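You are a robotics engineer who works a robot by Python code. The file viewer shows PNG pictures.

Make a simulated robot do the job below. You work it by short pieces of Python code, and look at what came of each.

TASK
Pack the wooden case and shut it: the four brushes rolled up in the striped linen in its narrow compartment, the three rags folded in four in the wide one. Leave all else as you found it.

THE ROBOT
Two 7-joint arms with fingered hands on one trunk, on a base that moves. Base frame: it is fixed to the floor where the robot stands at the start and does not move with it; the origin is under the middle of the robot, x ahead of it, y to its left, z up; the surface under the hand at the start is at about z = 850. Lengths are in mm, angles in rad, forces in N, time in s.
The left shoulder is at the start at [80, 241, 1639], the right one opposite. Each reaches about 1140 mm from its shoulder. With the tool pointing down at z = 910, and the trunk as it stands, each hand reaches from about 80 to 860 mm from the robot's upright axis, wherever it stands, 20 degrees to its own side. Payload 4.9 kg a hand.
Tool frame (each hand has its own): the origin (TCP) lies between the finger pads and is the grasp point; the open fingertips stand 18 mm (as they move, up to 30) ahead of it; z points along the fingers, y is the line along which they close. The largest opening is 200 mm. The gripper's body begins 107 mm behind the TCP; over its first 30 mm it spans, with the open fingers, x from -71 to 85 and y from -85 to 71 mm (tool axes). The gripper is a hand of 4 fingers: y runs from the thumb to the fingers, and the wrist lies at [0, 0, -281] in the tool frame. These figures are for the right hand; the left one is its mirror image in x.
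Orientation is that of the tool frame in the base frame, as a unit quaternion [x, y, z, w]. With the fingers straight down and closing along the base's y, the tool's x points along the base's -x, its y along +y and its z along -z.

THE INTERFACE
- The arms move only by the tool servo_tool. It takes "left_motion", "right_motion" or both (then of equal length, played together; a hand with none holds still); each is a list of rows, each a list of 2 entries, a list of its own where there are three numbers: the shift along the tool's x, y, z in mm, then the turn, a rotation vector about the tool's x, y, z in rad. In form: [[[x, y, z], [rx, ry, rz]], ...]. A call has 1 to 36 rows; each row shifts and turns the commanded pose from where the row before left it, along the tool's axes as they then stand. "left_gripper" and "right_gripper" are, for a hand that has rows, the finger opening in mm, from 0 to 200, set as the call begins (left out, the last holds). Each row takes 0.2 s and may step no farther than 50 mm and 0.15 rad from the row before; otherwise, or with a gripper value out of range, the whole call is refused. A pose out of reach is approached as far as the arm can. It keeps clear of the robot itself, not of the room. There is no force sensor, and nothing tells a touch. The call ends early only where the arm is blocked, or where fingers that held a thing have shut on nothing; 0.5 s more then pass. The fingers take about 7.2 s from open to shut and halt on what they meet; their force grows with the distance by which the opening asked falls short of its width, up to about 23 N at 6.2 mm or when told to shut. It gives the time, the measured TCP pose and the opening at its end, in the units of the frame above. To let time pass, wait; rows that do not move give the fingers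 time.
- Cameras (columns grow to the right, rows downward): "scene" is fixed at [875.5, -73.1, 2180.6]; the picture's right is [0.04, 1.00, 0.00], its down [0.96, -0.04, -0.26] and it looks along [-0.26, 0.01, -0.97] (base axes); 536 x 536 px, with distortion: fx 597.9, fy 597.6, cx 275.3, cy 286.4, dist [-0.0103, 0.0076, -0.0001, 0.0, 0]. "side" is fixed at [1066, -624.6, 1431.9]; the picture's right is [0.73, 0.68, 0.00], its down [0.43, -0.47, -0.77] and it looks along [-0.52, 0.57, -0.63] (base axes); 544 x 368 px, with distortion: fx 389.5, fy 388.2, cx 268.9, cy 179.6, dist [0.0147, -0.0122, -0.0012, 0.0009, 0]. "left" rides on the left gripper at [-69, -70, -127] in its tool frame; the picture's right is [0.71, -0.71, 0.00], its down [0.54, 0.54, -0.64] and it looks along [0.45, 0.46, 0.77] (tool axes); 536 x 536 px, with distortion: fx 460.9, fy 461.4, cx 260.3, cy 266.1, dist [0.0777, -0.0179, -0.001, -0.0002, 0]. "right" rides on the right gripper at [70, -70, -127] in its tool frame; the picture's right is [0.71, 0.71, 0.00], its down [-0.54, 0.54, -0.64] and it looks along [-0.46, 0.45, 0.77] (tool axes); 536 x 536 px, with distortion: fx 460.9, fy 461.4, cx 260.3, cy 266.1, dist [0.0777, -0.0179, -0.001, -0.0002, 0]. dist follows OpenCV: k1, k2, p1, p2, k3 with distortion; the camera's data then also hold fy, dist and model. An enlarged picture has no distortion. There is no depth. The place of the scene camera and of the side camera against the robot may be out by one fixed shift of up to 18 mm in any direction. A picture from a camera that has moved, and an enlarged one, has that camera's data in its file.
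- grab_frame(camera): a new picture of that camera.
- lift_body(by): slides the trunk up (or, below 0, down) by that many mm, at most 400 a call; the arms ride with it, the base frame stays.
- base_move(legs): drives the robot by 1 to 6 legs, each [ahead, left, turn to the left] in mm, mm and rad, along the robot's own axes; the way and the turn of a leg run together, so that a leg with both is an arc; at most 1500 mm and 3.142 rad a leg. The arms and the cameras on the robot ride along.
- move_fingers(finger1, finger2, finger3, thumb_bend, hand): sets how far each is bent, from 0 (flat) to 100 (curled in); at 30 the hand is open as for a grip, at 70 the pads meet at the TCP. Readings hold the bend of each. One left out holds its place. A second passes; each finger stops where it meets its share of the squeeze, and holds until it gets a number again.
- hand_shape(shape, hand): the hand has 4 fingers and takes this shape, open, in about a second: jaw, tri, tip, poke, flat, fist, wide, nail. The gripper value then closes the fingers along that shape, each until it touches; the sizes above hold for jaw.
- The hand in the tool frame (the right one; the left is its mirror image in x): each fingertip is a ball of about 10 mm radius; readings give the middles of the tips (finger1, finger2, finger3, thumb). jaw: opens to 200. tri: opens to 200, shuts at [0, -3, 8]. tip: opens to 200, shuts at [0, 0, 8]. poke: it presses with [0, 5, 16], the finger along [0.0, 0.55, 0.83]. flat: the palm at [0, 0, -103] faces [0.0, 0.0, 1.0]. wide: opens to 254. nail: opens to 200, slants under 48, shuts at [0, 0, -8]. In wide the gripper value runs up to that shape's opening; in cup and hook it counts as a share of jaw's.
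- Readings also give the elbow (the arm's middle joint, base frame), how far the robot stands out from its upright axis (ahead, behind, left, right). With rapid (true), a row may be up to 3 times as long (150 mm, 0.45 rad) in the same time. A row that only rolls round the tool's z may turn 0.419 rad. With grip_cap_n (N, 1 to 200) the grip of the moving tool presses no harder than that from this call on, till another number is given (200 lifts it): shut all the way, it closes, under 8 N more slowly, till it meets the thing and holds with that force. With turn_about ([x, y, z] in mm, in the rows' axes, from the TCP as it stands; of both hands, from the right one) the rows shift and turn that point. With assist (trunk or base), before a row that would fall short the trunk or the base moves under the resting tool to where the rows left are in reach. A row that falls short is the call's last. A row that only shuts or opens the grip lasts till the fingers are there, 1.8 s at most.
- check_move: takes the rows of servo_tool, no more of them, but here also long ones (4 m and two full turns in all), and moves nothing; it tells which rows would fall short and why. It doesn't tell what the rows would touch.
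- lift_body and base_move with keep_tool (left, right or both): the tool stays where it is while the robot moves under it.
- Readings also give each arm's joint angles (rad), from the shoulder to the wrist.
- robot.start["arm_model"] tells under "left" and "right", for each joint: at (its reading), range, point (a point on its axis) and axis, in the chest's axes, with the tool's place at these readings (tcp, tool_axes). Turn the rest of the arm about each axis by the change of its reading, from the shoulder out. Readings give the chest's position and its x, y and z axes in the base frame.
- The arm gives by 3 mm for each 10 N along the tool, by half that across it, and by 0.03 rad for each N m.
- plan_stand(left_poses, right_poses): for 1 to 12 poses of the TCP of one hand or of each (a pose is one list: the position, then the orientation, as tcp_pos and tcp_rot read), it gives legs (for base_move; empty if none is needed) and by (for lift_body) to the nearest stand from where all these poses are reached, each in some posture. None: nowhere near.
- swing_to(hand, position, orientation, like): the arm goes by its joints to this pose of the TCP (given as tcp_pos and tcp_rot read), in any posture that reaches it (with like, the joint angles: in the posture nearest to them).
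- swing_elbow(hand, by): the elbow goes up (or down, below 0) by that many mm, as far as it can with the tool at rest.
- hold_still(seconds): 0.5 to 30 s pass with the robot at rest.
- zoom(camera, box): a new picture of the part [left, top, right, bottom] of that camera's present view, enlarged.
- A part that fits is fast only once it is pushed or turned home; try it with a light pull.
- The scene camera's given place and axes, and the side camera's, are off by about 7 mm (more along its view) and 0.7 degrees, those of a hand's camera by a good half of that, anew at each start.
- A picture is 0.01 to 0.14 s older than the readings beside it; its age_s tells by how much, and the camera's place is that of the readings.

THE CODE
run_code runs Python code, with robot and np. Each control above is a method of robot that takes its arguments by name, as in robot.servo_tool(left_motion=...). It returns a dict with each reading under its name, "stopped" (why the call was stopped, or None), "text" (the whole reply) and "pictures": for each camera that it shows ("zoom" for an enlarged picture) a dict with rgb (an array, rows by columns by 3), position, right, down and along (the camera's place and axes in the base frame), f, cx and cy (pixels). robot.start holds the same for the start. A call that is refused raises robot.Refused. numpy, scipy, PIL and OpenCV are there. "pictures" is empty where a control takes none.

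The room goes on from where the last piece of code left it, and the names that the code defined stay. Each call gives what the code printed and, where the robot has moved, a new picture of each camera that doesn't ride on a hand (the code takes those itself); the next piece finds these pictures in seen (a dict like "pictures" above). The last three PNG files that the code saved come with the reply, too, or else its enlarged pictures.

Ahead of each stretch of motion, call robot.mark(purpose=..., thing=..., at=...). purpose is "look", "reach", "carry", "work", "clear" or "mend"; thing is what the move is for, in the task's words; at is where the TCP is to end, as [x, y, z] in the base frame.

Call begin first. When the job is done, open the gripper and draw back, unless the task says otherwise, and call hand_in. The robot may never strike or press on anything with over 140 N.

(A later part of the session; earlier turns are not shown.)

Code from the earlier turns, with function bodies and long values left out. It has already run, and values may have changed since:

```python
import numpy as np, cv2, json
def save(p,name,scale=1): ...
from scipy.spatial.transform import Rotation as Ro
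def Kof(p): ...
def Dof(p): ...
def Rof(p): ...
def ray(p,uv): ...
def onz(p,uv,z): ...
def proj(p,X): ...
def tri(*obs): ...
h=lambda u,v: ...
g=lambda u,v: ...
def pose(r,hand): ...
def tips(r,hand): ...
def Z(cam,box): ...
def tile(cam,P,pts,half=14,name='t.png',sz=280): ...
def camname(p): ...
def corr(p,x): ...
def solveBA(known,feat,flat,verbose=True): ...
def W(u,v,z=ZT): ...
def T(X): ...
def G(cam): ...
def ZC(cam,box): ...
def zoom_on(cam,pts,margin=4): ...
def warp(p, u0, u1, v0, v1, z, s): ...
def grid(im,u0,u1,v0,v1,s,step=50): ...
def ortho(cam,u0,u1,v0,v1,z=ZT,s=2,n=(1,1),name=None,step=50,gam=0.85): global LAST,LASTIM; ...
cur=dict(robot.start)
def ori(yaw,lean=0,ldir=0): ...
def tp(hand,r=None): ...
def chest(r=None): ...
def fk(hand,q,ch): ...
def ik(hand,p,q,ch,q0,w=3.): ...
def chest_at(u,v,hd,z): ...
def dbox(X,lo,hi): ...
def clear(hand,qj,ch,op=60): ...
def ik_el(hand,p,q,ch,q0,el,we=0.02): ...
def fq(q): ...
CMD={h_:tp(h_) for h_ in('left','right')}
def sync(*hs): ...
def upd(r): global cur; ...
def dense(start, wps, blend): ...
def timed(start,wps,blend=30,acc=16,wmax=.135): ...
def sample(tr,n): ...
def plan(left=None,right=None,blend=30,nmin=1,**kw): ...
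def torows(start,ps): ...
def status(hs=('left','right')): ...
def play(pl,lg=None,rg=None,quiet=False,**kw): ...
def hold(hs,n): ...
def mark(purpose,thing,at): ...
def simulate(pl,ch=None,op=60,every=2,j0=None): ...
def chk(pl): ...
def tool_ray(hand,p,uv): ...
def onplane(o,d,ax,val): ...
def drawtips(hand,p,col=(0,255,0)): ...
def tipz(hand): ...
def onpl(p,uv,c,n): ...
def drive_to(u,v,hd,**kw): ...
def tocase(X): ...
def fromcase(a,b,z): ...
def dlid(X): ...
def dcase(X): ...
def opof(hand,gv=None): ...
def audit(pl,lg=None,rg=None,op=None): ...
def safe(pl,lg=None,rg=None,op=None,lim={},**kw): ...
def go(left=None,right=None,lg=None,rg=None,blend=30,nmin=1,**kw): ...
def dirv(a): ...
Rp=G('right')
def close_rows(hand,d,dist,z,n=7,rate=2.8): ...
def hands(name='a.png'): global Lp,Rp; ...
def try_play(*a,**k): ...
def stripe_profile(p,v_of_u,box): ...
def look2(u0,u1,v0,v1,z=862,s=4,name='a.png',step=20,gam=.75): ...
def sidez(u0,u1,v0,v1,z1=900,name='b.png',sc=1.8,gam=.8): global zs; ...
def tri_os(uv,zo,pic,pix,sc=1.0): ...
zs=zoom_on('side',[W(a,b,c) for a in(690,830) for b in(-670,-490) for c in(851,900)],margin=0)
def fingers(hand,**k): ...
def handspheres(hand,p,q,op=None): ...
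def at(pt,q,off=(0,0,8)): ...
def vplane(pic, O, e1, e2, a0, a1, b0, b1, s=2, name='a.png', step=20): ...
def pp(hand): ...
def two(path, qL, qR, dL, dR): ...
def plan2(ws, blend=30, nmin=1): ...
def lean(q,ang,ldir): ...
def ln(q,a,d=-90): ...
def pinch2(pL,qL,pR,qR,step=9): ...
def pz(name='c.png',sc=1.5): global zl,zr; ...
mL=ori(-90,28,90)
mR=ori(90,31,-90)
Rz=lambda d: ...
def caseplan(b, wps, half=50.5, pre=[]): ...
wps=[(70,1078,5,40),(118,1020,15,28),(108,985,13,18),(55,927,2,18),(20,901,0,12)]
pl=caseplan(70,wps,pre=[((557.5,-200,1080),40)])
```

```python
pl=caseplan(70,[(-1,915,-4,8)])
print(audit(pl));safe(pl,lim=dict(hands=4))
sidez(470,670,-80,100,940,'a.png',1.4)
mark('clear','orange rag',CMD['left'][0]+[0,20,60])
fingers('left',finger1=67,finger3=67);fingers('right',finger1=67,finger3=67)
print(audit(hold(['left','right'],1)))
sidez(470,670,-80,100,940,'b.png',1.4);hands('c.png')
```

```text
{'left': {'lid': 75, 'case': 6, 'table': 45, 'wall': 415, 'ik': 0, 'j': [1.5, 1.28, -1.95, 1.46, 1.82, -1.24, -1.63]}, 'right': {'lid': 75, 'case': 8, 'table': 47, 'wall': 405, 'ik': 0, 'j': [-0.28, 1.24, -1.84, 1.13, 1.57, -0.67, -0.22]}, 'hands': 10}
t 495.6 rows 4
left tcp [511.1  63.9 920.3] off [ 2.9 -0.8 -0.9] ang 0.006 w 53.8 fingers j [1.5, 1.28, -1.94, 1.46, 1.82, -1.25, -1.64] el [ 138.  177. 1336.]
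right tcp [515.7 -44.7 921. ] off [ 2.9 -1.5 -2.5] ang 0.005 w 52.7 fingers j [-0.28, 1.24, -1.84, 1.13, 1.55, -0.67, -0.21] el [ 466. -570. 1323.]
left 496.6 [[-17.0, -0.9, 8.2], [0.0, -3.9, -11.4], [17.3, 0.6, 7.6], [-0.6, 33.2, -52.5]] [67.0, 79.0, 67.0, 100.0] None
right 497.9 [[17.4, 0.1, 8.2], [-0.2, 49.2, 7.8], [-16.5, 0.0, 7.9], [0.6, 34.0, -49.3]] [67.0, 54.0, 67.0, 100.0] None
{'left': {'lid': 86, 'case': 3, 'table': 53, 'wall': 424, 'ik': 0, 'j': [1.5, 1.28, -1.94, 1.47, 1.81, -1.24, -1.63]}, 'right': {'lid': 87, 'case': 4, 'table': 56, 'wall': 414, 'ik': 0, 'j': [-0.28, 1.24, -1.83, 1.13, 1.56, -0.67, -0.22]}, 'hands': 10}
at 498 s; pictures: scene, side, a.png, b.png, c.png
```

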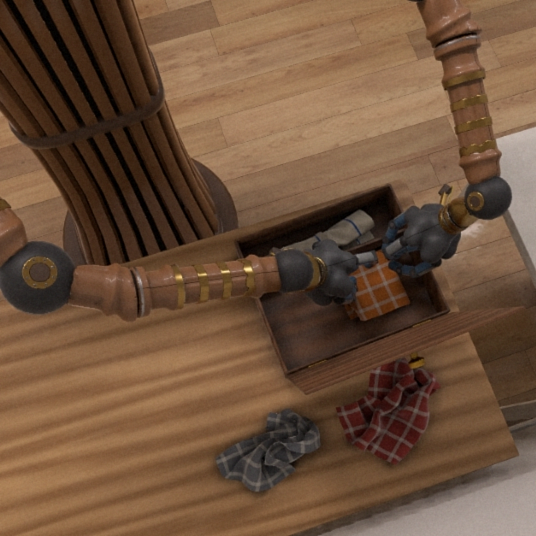

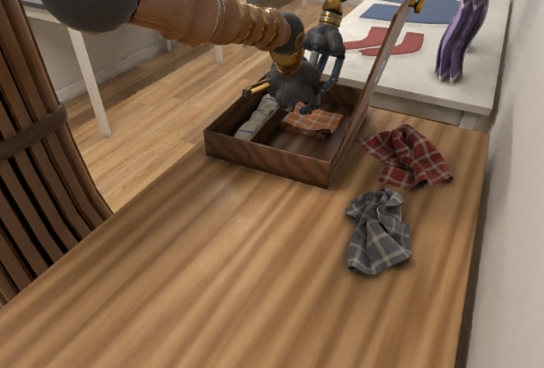

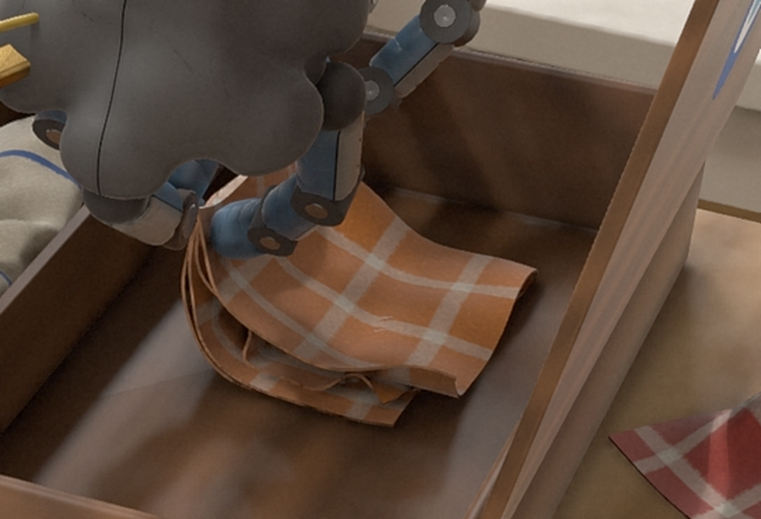

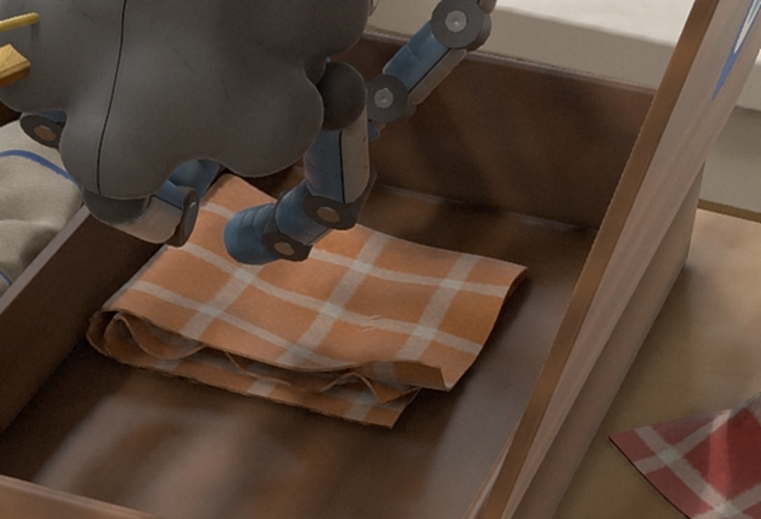

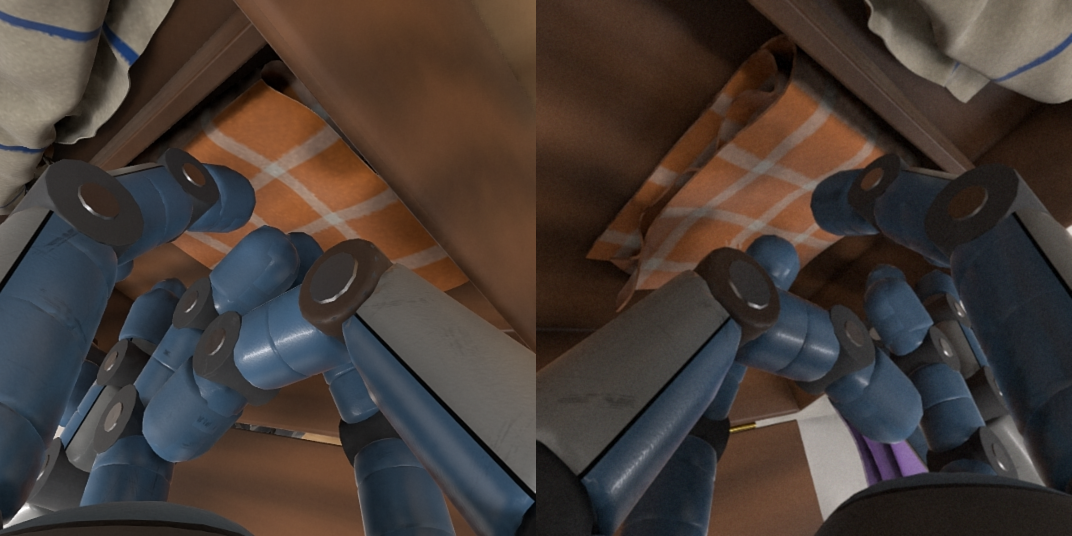

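```python
ortho('scene',700,920,-470,-190,z=860,s=4,name='a.png',step=20,gam=.7)
sidez(730,890,-440,-210,900,'b.png',1.9,gam=.7)
ortho('scene',660,950,-180,100,z=860,s=3.5,name='c.png',step=20,gam=.6)
```

```text
at 498 s; pictures: a.png, b.png, c.png
```

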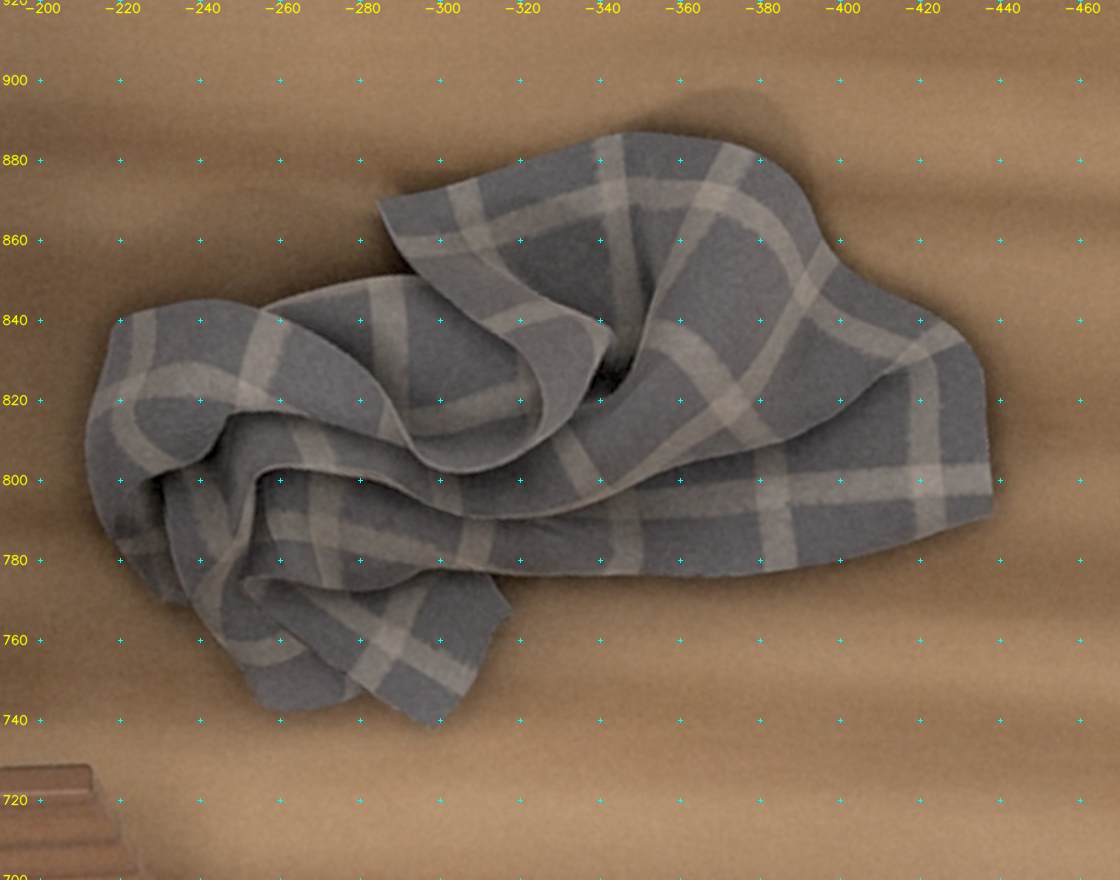

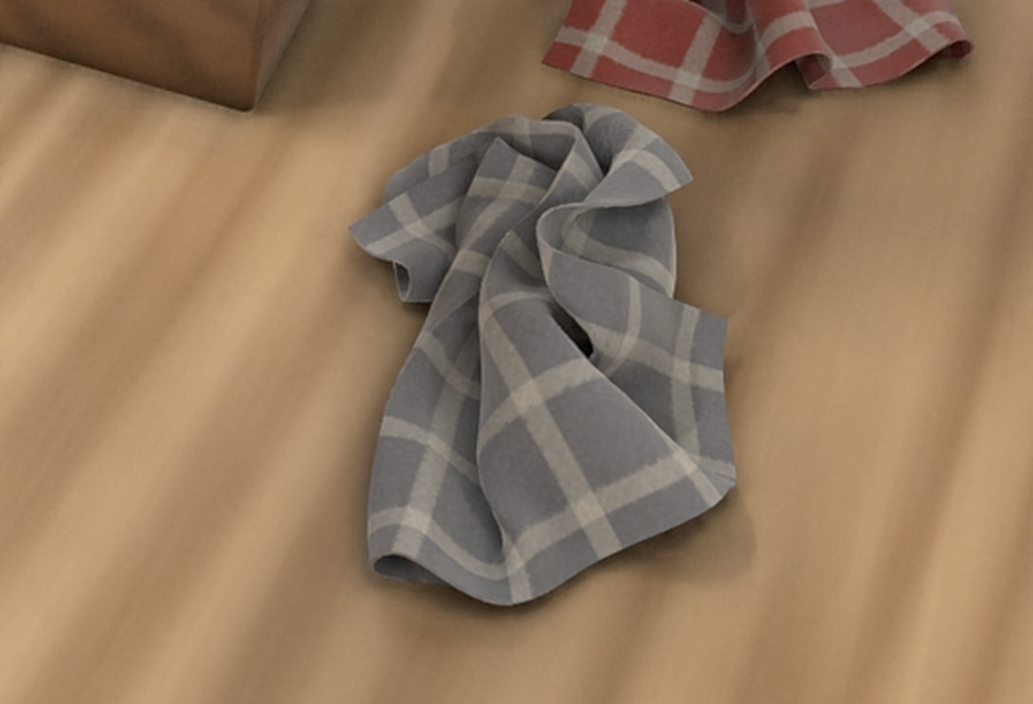

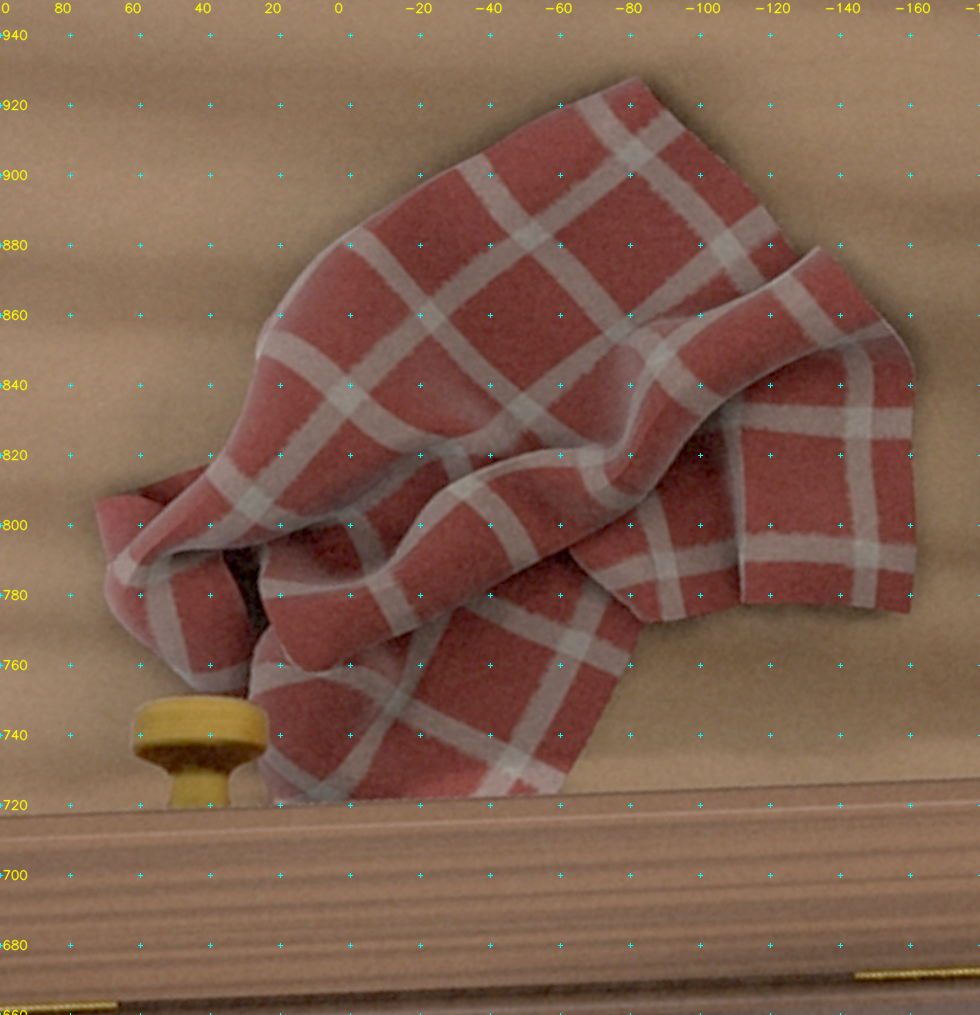

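```python
zg=zs
for nm,uv,px in [('C1',(870,-284.5),(727,320)),('C3',(840,-218.5),(693,180)),('C4',(738,-298.5),(349,228)),('C1x11',(861,-309),(685,372)),('C1e1',(874,-306),(724,380)),('C1e2',(858,-291),(691,308)),('C3x11',(822,-222),(628,150)),('C3x21',(823,-253),(610,190)),('C3e',(842,-226),(668,191)),('C3e2',(842,-258),(612,206)),('ridge',(884,-378),(725,492)),('x',(870,-368),(683,460)),('e3',(886,-342),(733,477))]:
    print(nm,tri_os(uv,860,zg,px,1.9))
sidez(810,890,-330,-210,900,'b.png',1.9,gam=.7)
ortho('scene',780,900,-340,-200,z=885,s=7,name='a.png',step=20,gam=.7)
```

```text
C1 (array([ 869.8, -284.5,  861.2]), [0.2, 0.2])
C3 (array([ 842.1, -218.6,  862.4]), [2.2, 2.2])
C4 (array([ 738. , -298.5,  860.6]), [0.1, 0.1])
C1x11 (array([ 861.4, -309. ,  854.7]), [0.3, 0.3])
C1e1 (array([ 874.3, -306. ,  854. ]), [0.1, 0.1])
C1e2 (array([ 857.5, -291.1,  867.5]), [0.2, 0.2])
C3x11 (array([ 820.7, -222.8,  870.9]), [1.2, 1.2])
C3x21 (array([ 821. , -253.8,  876.2]), [1.9, 1.9])
C3e (array([ 839.6, -226.2,  860.5]), [2.4, 2.4])
C3e2 (array([ 831.6, -259.4,  874.9]), [10.1, 10.1])
ridge (array([ 883.2, -377.1,  876.7]), [0.1, 0.1])
x (array([ 869.2, -367.4,  874.1]), [0.2, 0.2])
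e3 (array([ 886.2, -342.3,  848.1]), [0.5, 0.5])
at 498 s; pictures: b.png, a.png
```

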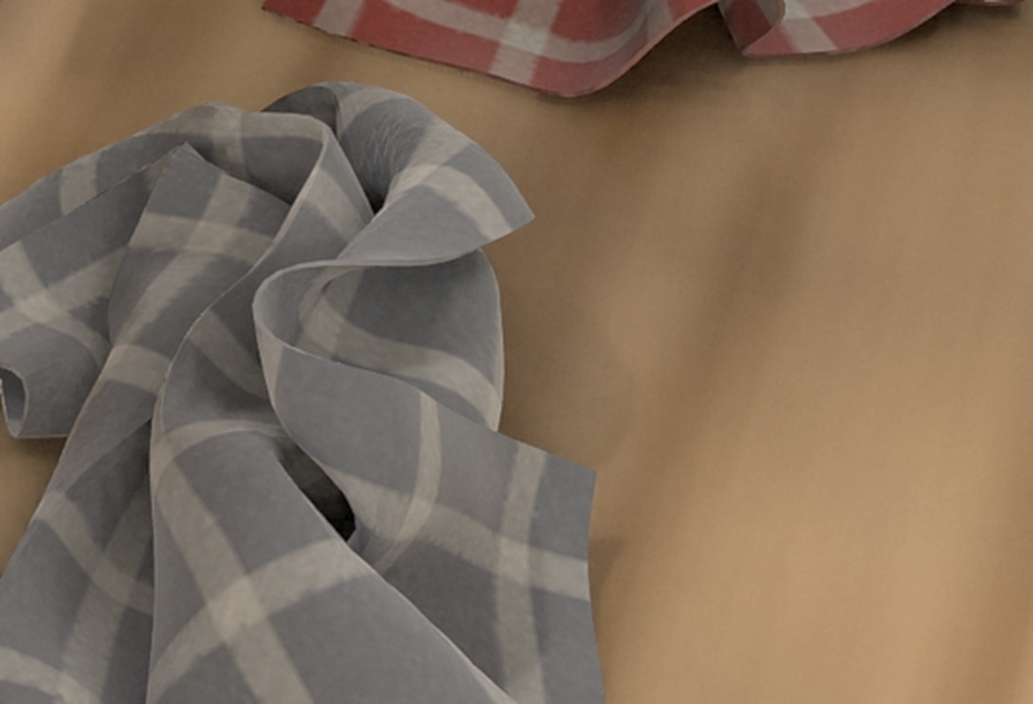

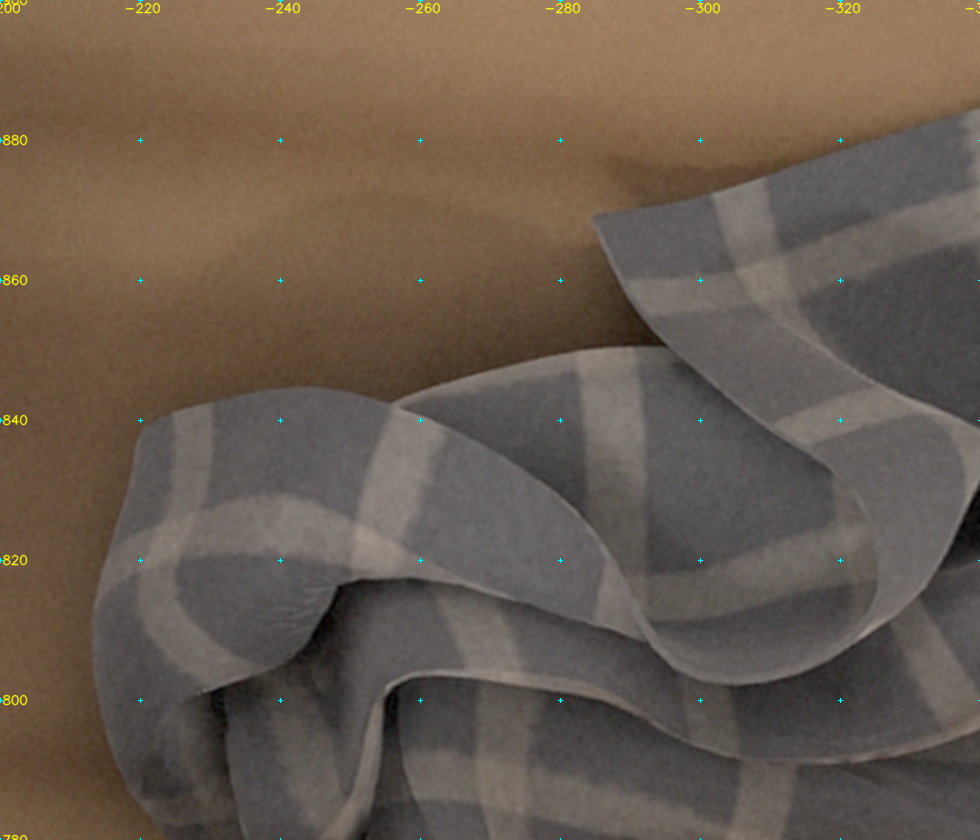

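```python
qW=ori(-90,35,90)
for la in (30,35,40):
    qG=ori(14,la,-166)
    pG=np.array([868.5,-324.5,862])
    pl=plan2(dict(left=[(CMD['left'][0]+[0,5,70],CMD['left'][1],25),(np.array([490,-60,1030]),qW,35),(np.array([480,-150,1050]),qW,35),(np.array([480,-160,1050]),qW,35)],
      right=[(CMD['right'][0]+[0,-10,75],CMD['right'][1],25),(np.array([560,-370,1020]),ori(60,28,-115),45),(at(pG+[-30,-25,70],qG),qG,40),(at(pG,qG),qG,20)]))
    print(la,len(pl['left']),audit(pl))
print(cur['chest axes'],[k for k in cur if 'chest' in k or 'trunk' in k or 'body' in k], chest())
```

```text
30 24 {'left': {'lid': 88, 'case': 14, 'table': 65, 'wall': 424, 'ik': 0, 'j': [1.54, 1.35, -1.9, 2.07, 1.77, -1.1, -1.16]}, 'right': {'lid': 34, 'case': 16, 'table': 2, 'wall': 86, 'ik': 0, 'j': [-0.11, 1.15, -1.76, 0.74, 0.94, -0.77, 0.96]}, 'hands': 12}
35 24 {'left': {'lid': 88, 'case': 14, 'table': 65, 'wall': 424, 'ik': 0, 'j': [1.54, 1.35, -1.9, 2.07, 1.77, -1.1, -1.16]}, 'right': {'lid': 34, 'case': 16, 'table': 2, 'wall': 90, 'ik': 0, 'j': [-0.06, 1.12, -1.76, 0.84, 0.74, -0.76, 1.11]}, 'hands': 12}
40 24 {'left': {'lid': 88, 'case': 14, 'table': 65, 'wall': 424, 'ik': 0, 'j': [1.54, 1.35, -1.9, 2.07, 1.77, -1.1, -1.16]}, 'right': {'lid': 33, 'case': 16, 'table': 2, 'wall': 95, 'ik': 0, 'j': [-0.02, 1.09, -1.75, 0.9, 0.54, -0.75, 1.24]}, 'hands': 12}
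[[0.9602, 0.2792, -0.0039], [-0.2792, 0.9602, -0.0038], [0.0027, 0.0047, 1.0]] ['trunk travel left (down, up)', 'chest position', 'chest axes'] (array([   0.2, -479.3, 1479.9]), array([[ 1., -0.,  0.],
       [ 0.,  1.,  0.],
       [-0., -0.,  1.]]))
at 498 s; pictures: none, as the robot has not moved
```

```python
qG=ori(14,30,-166);pG=np.array([868.5,-324.5,862])
pl=plan2(dict(left=[(CMD['left'][0]+[0,5,70],CMD['left'][1],25),(np.array([490,-100,1030]),qW,35),(np.array([470,-230,1040]),qW,35),(np.array([470,-240,1040]),qW,35)],
      right=[(CMD['right'][0]+[0,-10,75],CMD['right'][1],25),(np.array([570,-400,1020]),ori(60,28,-115),45),(at(pG+[-45,-25,95],qG),qG,40),(at(pG+[-5,-1,45],qG),qG,20)]))
mark('reach','grey rag',at(pG,qG))
print(audit(pl));safe(pl)
fingers('right',finger1=63,finger3=63)
hands('c.png')
ortho(Rp,800,920,-400,-250,z=856,s=6,step=20,gam=.6,name='a.png')
ortho('scene',440,700,-260,140,z=870,s=2.5,name='b.png',step=50)
```

```text
{'left': {'lid': 88, 'case': 13, 'table': 65, 'wall': 424, 'ik': 0, 'j': [1.46, 1.31, -1.95, 2.17, 1.62, -1.02, -0.95]}, 'right': {'lid': 29, 'case': 16, 'table': 47, 'wall': 91, 'ik': 0, 'j': [-0.03, 1.21, -1.77, 0.92, 0.92, -0.86, 1.03]}, 'hands': 12}
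t 503.2 rows 24
left tcp [ 471.8 -241.  1039.3] off [ 1.8 -1.  -0.7] ang 0.004 w 56.9 fingers j [1.46, 1.32, -1.96, 2.18, 1.63, -1.01, -0.96] el [ 157.  180. 1355.]
right tcp [ 861.1 -329.3  912. ] off [ 1.5 -2.8 -1.9] ang 0.004 w 54.0 fingers j [-0.03, 1.22, -1.8, 0.93, 0.92, -0.86, 1.06] el [ 491. -672. 1319.]
right 504.3 [[27.2, -0.2, 7.7], [-0.2, 49.2, 7.8], [-28.7, 0.7, 8.9], [-0.1, 35.0, -48.4]] [63.0, 54.0, 63.0, 99.0] None
at 504 s; pictures: scene, side, c.png, a.png, b.png
```

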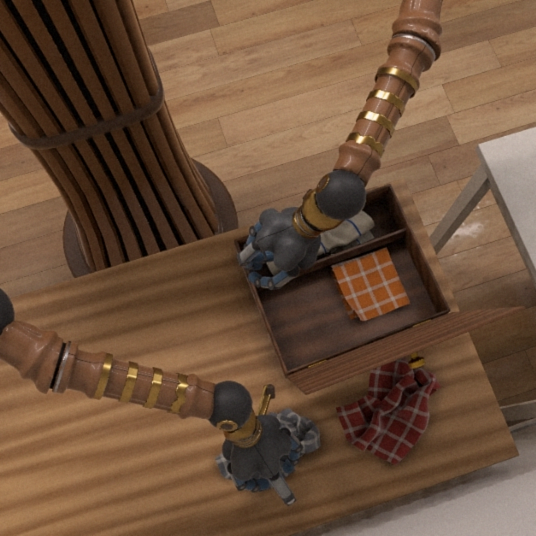

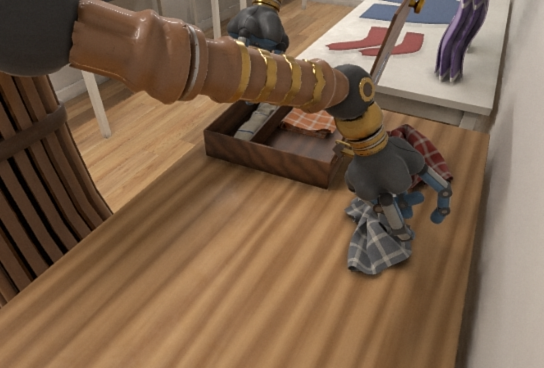

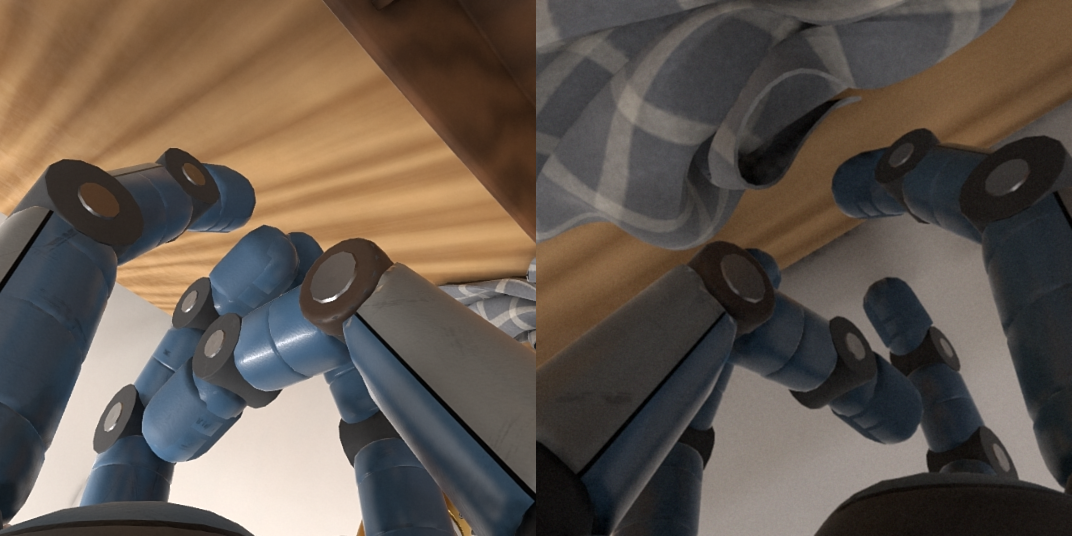

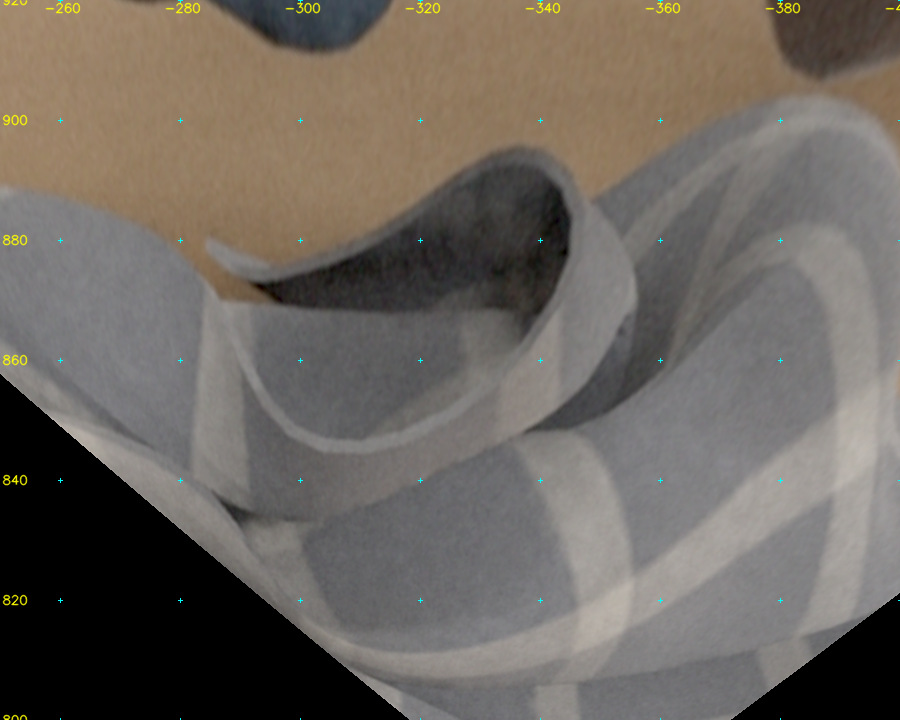

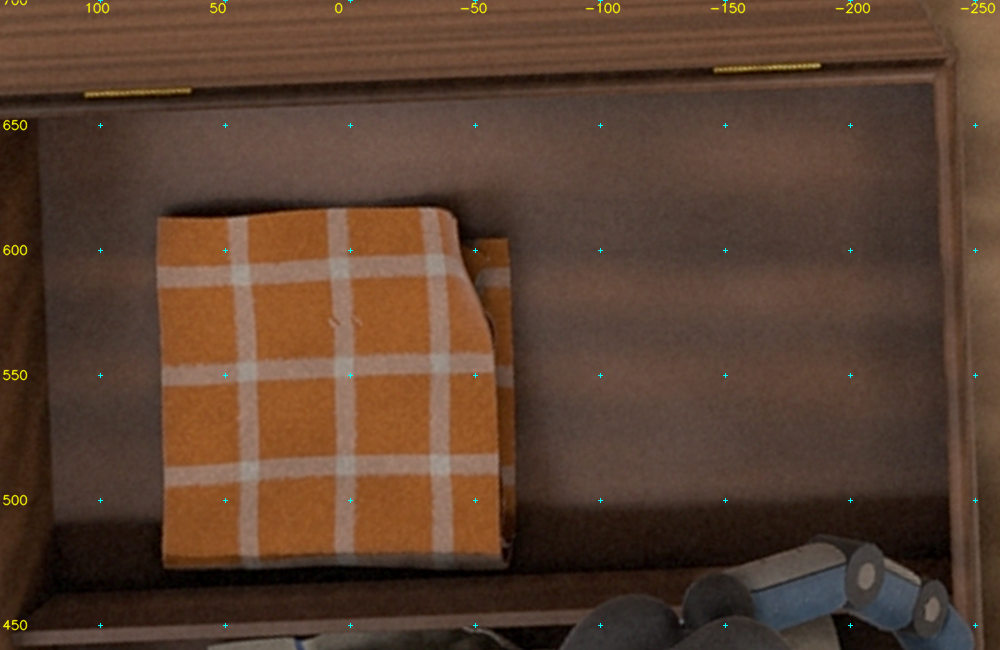

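```python
pG=np.array([867.5,-322.5,861.8])
go(right=[(at(pG,qG),qG,9)])
print(tipz('right'))
fingers('right',finger1=74,finger3=74)
print(tipz('right'))
mark('carry','grey rag',(850,-345,935))
go(right=[(at(pG+[0,-3,30],qG),qG,12),(at((848,-345,930),qG),qG,16)],blend=12)
print(cur['right_fingertips'])
hands('c.png');sidez(740,890,-440,-210,930,'b.png',1.6,gam=.7)
```

```text
t 506.0 rows 6
right tcp [ 865.8 -325.6  869. ] off [ 2.2 -2.1  0.3] ang 0.003 w 55.9 fingers j [-0.11, 1.17, -1.8, 0.76, 0.95, -0.77, 1.0] el [ 476. -640. 1297.]
[[ 863.8 -299.1  862.5]
 [ 911.  -314.6  886.9]
 [ 878.  -349.8  862.9]
 [ 872.3 -323.6  928. ]]
right 507.1 [[20.8, 0.9, 9.5], [-0.2, 49.2, 7.8], [-24.4, 1.0, 9.1], [0.0, 34.8, -48.9]] [65.0, 54.0, 64.0, 99.0] None
[[ 866.4 -303.3  862.2]
 [ 911.1 -313.8  887.9]
 [ 877.2 -347.1  862.5]
 [ 871.3 -323.5  929.7]]
t 508.8 rows 6
right tcp [ 845.8 -349.   936.1] off [ 1.6 -3.1 -0.8] ang 0.003 w 58.2 fingers j [0.07, 1.26, -1.83, 1.11, 0.88, -0.92, 1.13] el [ 500. -713. 1334.]
[[23.7, -0.7, 11.5], [-0.2, 49.2, 7.8], [-28.5, -1.0, 10.9], [0.0, 35.0, -48.0]]
at 509 s; pictures: scene, side, c.png, b.png
```

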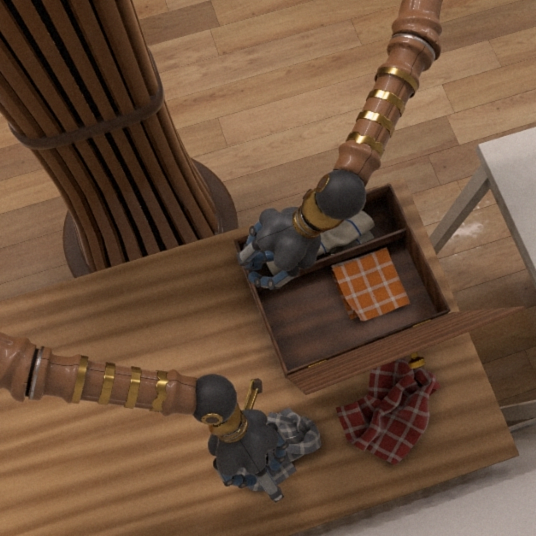

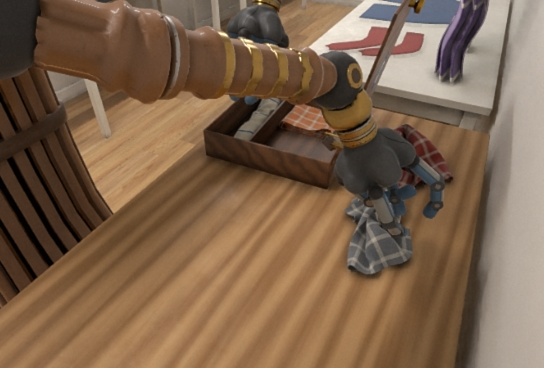

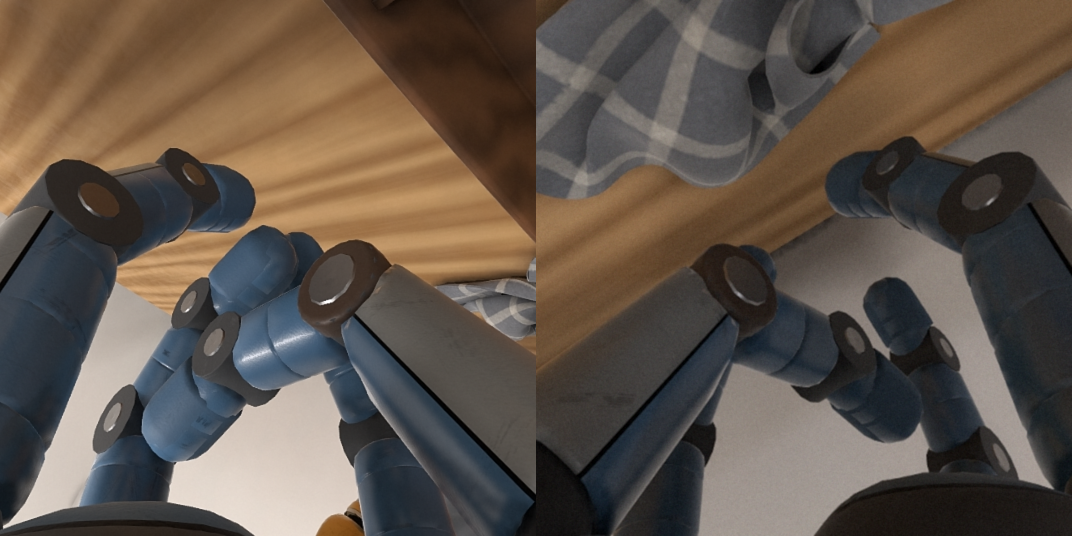

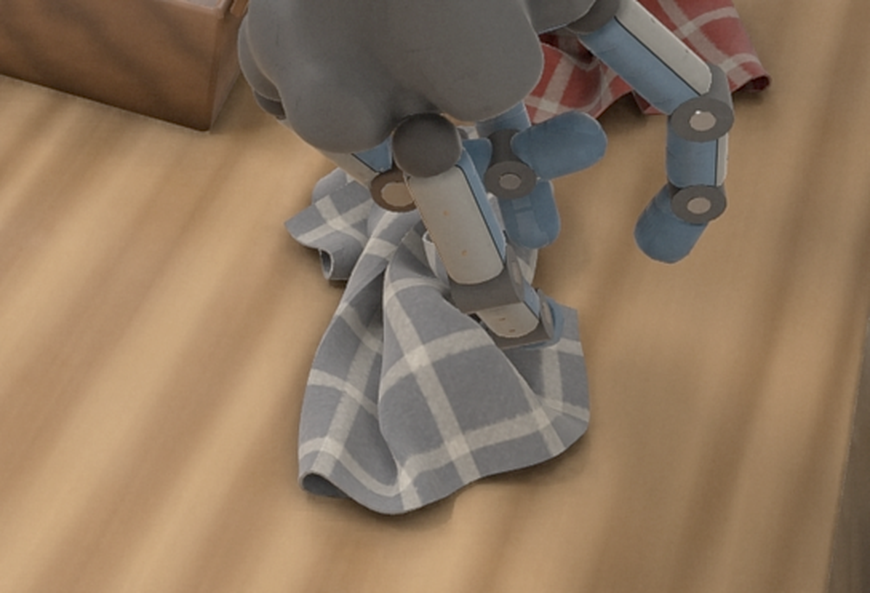

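```python
for nm,px in dict(C1=(578,310),e1=(582,347),e2=(590,415),ridge=(583,437)).items():
    print(nm,[T(onz(zs,(px[0]/1.6,px[1]/1.6),z)).round(0) for z in (853,861,870)])
zr=ZC('right',[130,0,400,220]);save((255*(zr['rgb']/255.)**.55).astype(np.uint8),'a.png',1.8)
sidez(850,895,-380,-280,875,'b.png',1.6,gam=.7)
print(cur['right_bend'],cur['text'][:600])
```

```text
C1 [array([ 871., -286.,  853.]), array([ 871., -295.,  861.]), array([ 871., -304.,  870.])]
e1 [array([ 877., -308.,  853.]), array([ 877., -316.,  861.]), array([ 877., -325.,  870.])]
e2 [array([ 888., -345.,  853.]), array([ 887., -353.,  861.]), array([ 887., -362.,  870.])]
ridge [array([ 887., -359.,  853.]), array([ 887., -366.,  861.]), array([ 887., -375.,  870.])]
[63.0, 54.0, 62.0, 99.0] time_s: 508.8
left_tcp_pos: [519.8, -101.3, 1039.6]
left_tcp_rot: [0.945, 0.131, 0.042, 0.298]
left_gripper_width: 57.1
left_shape: fingers
left_bend: [67.0, 79.0, 67.0, 100.0]
left_fingertips: [[-16.9, -0.2, 8.2], [-0.4, -2.6, -10.6], [17.3, 0.6, 7.6], [-0.6, 33.2, -52.5]]
left_joint angles: [1.464, 1.323, -1.955, 2.178, 1.634, -1.009, -0.962]
left_elbow: [100.0, 216.0, 1355.0]
right_tcp_pos: [909.2, -102.4, 936.1]
right_tcp_rot: [0.484, 0.836, 0.225, 0.129]
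right_gripper_width: 58.2
right_shape: fingers
right_bend: [63.0, 54.0, 62.0, 99.0]
right_fingertips: [[23.7, -0.7, 11.5], [-0.2, 49.2,
at 509 s; pictures: a.png, b.png
```

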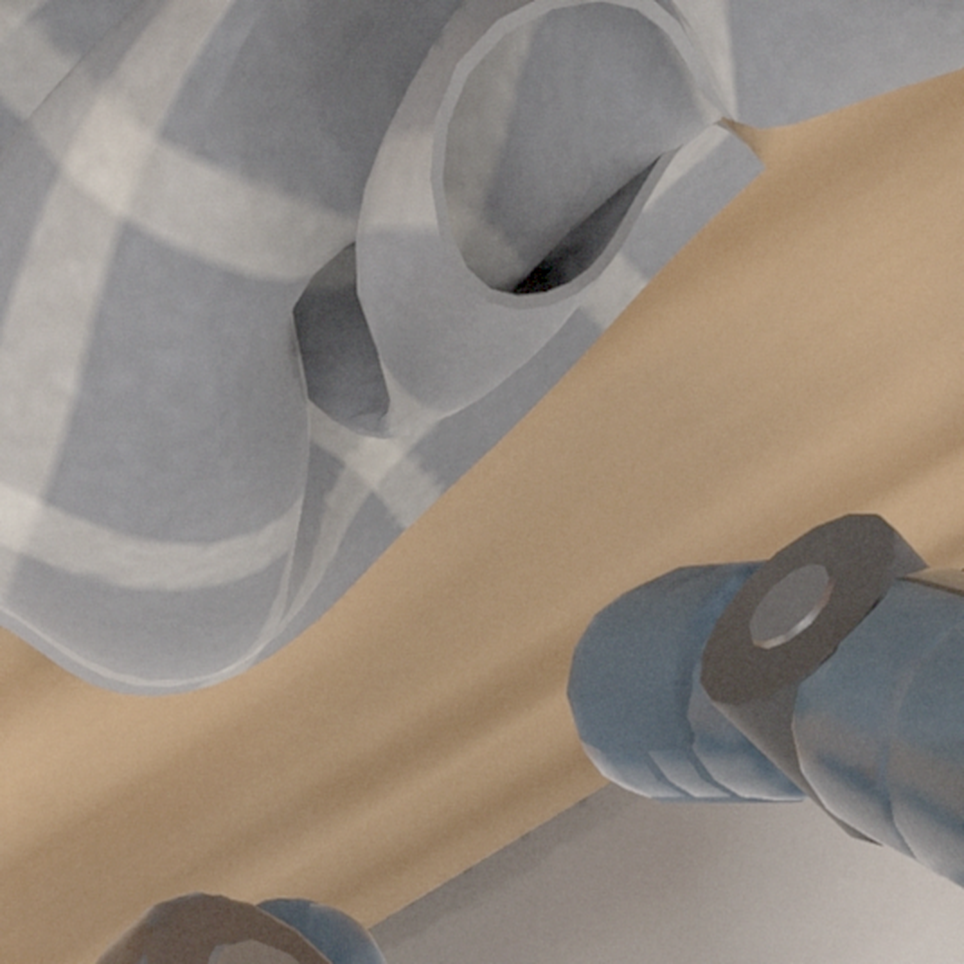

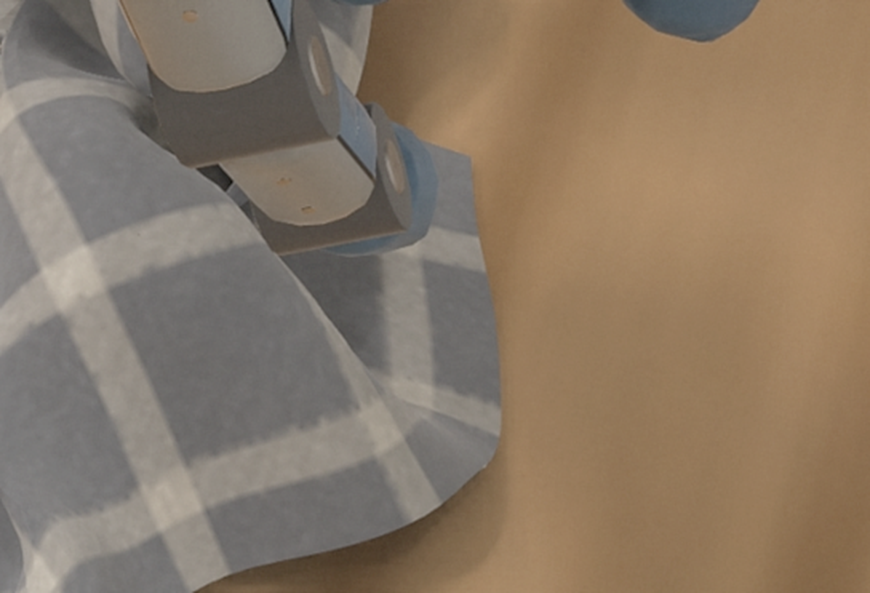

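```python
mark('mend','grey rag',(863,-326,870))
fingers('right',finger1=63,finger3=63)
pG=np.array([864,-324,863])
go(right=[(at(pG+[0,-2,25],qG),qG,16),(at(pG,qG),qG,7)],blend=12)
print(tipz('right'))
fingers('right',finger1=74,finger3=74)
print(tipz('right'))
zr=ZC('right',[130,80,380,330]);save((255*(zr['rgb']/255.)**.55).astype(np.uint8),'a.png',1.5)
```

```text
right 510.1 [[27.9, -0.8, 9.0], [-0.2, 49.2, 7.8], [-27.9, -0.5, 9.1], [0.0, 35.0, -48.0]] [63.0, 54.0, 63.0, 100.0] None
t 512.0 rows 7
right tcp [ 862.8 -327.5  869.5] off [ 2.6 -2.5 -0.4] ang 0.004 w 57.5 fingers j [-0.09, 1.17, -1.8, 0.79, 0.93, -0.78, 1.02] el [ 477. -648. 1296.]
[[ 859.5 -299.7  862.1]
 [ 907.9 -316.6  887.5]
 [ 874.1 -352.8  862.1]
 [ 868.2 -325.9  929.7]]
right 513.3 [[19.6, 0.4, 8.0], [-0.2, 49.2, 7.8], [-8.3, -3.3, 6.1], [0.4, 35.1, -49.2]] [66.0, 54.0, 71.0, 100.0] None
[[ 863.2 -307.8  863.1]
 [ 908.9 -316.9  887.7]
 [ 865.9 -335.9  862.9]
 [ 869.1 -326.1  930. ]]
at 513 s; pictures: scene, side, a.png
```

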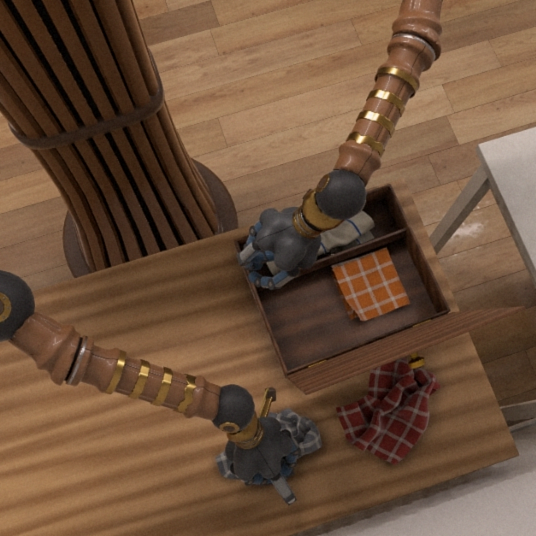

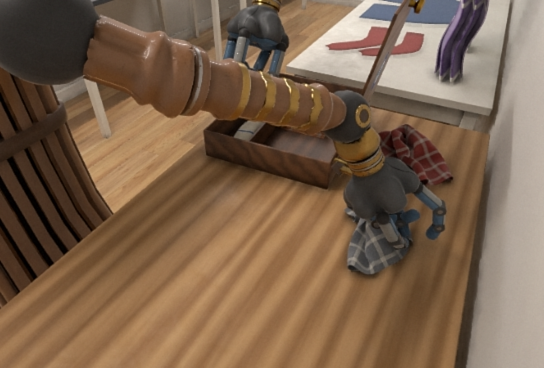

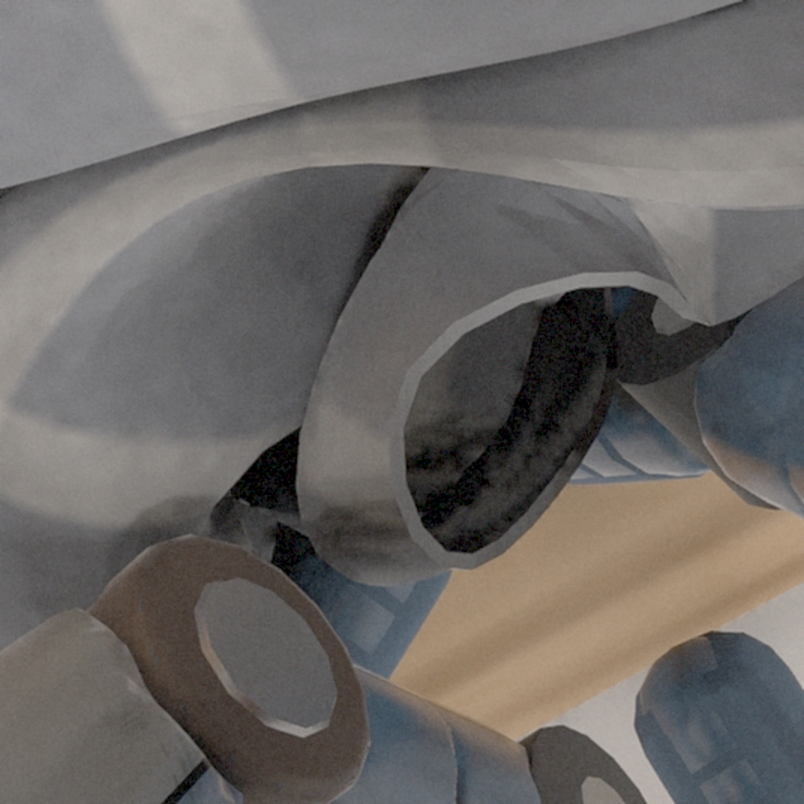

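```python
go(right=[(at(pG+[0,0,2.2],qG),qG,5)])
fingers('right',finger1=74,finger3=74)
print(tipz('right'))
zr=ZC('right',[130,80,380,330]);save((255*(zr['rgb']/255.)**.55).astype(np.uint8),'a.png',1.5)
sidez(840,895,-380,-280,875,'b.png',1.6,gam=.7)
```

```text
t 514.0 rows 1
right tcp [ 863.1 -327.1  870.6] off [ 3.  -2.1 -1.5] ang 0.002 w 54.0 fingers j [-0.09, 1.17, -1.8, 0.8, 0.93, -0.78, 1.02] el [ 478. -648. 1296.]
right 515.4 [[11.2, 3.1, 6.4], [-0.2, 49.2, 7.8], [-7.4, -3.4, 5.4], [0.9, 34.2, -50.7]] [70.0, 54.0, 72.0, 100.0] None
[[ 866.1 -314.7  866.2]
 [ 908.3 -316.   888. ]
 [ 864.6 -334.2  863.8]
 [ 867.1 -325.1  931.2]]
at 516 s; pictures: scene, side, a.png, b.png
```

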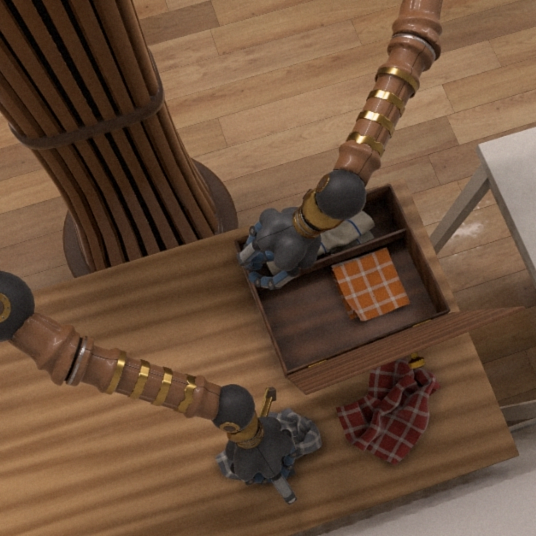

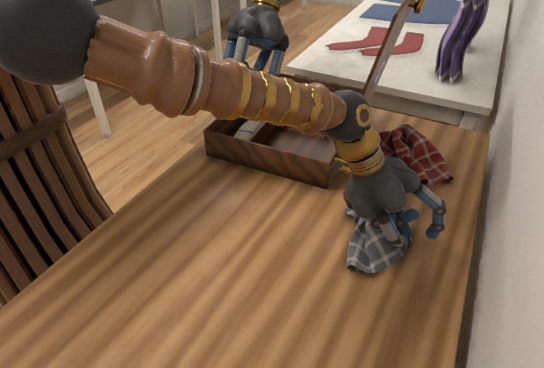

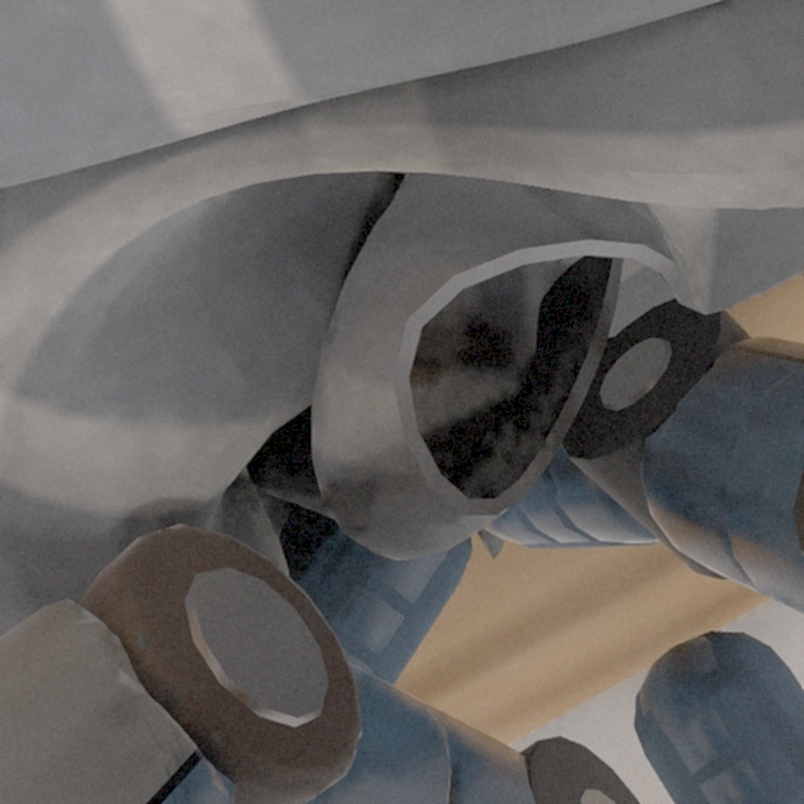

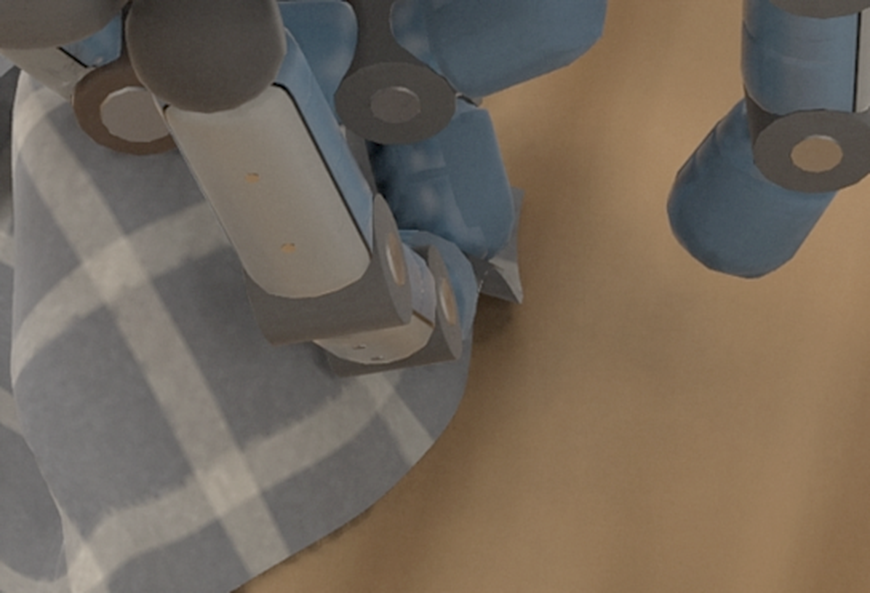

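```python
mark('carry','grey rag',(830,-360,960))
go(right=[(at(pG+[0,-3,35],qG),qG,12),(at((835,-355,955),qG),qG,18)],blend=12)
print(cur['right_fingertips'])
hands('c.png');sidez(740,890,-440,-210,960,'b.png',1.6,gam=.7)
```

```text
t 518.4 rows 8
right tcp [ 833.2 -358.9  960.5] off [ 2.  -2.9 -1.4] ang 0.003 w 49.8 fingers j [0.13, 1.3, -1.84, 1.23, 0.88, -0.97, 1.17] el [ 505. -738. 1349.]
[[10.1, 2.9, 7.0], [-0.2, 49.2, 7.8], [-7.9, -3.1, 5.0], [-0.1, 33.8, -49.0]]
at 519 s; pictures: scene, side, c.png, b.png
```

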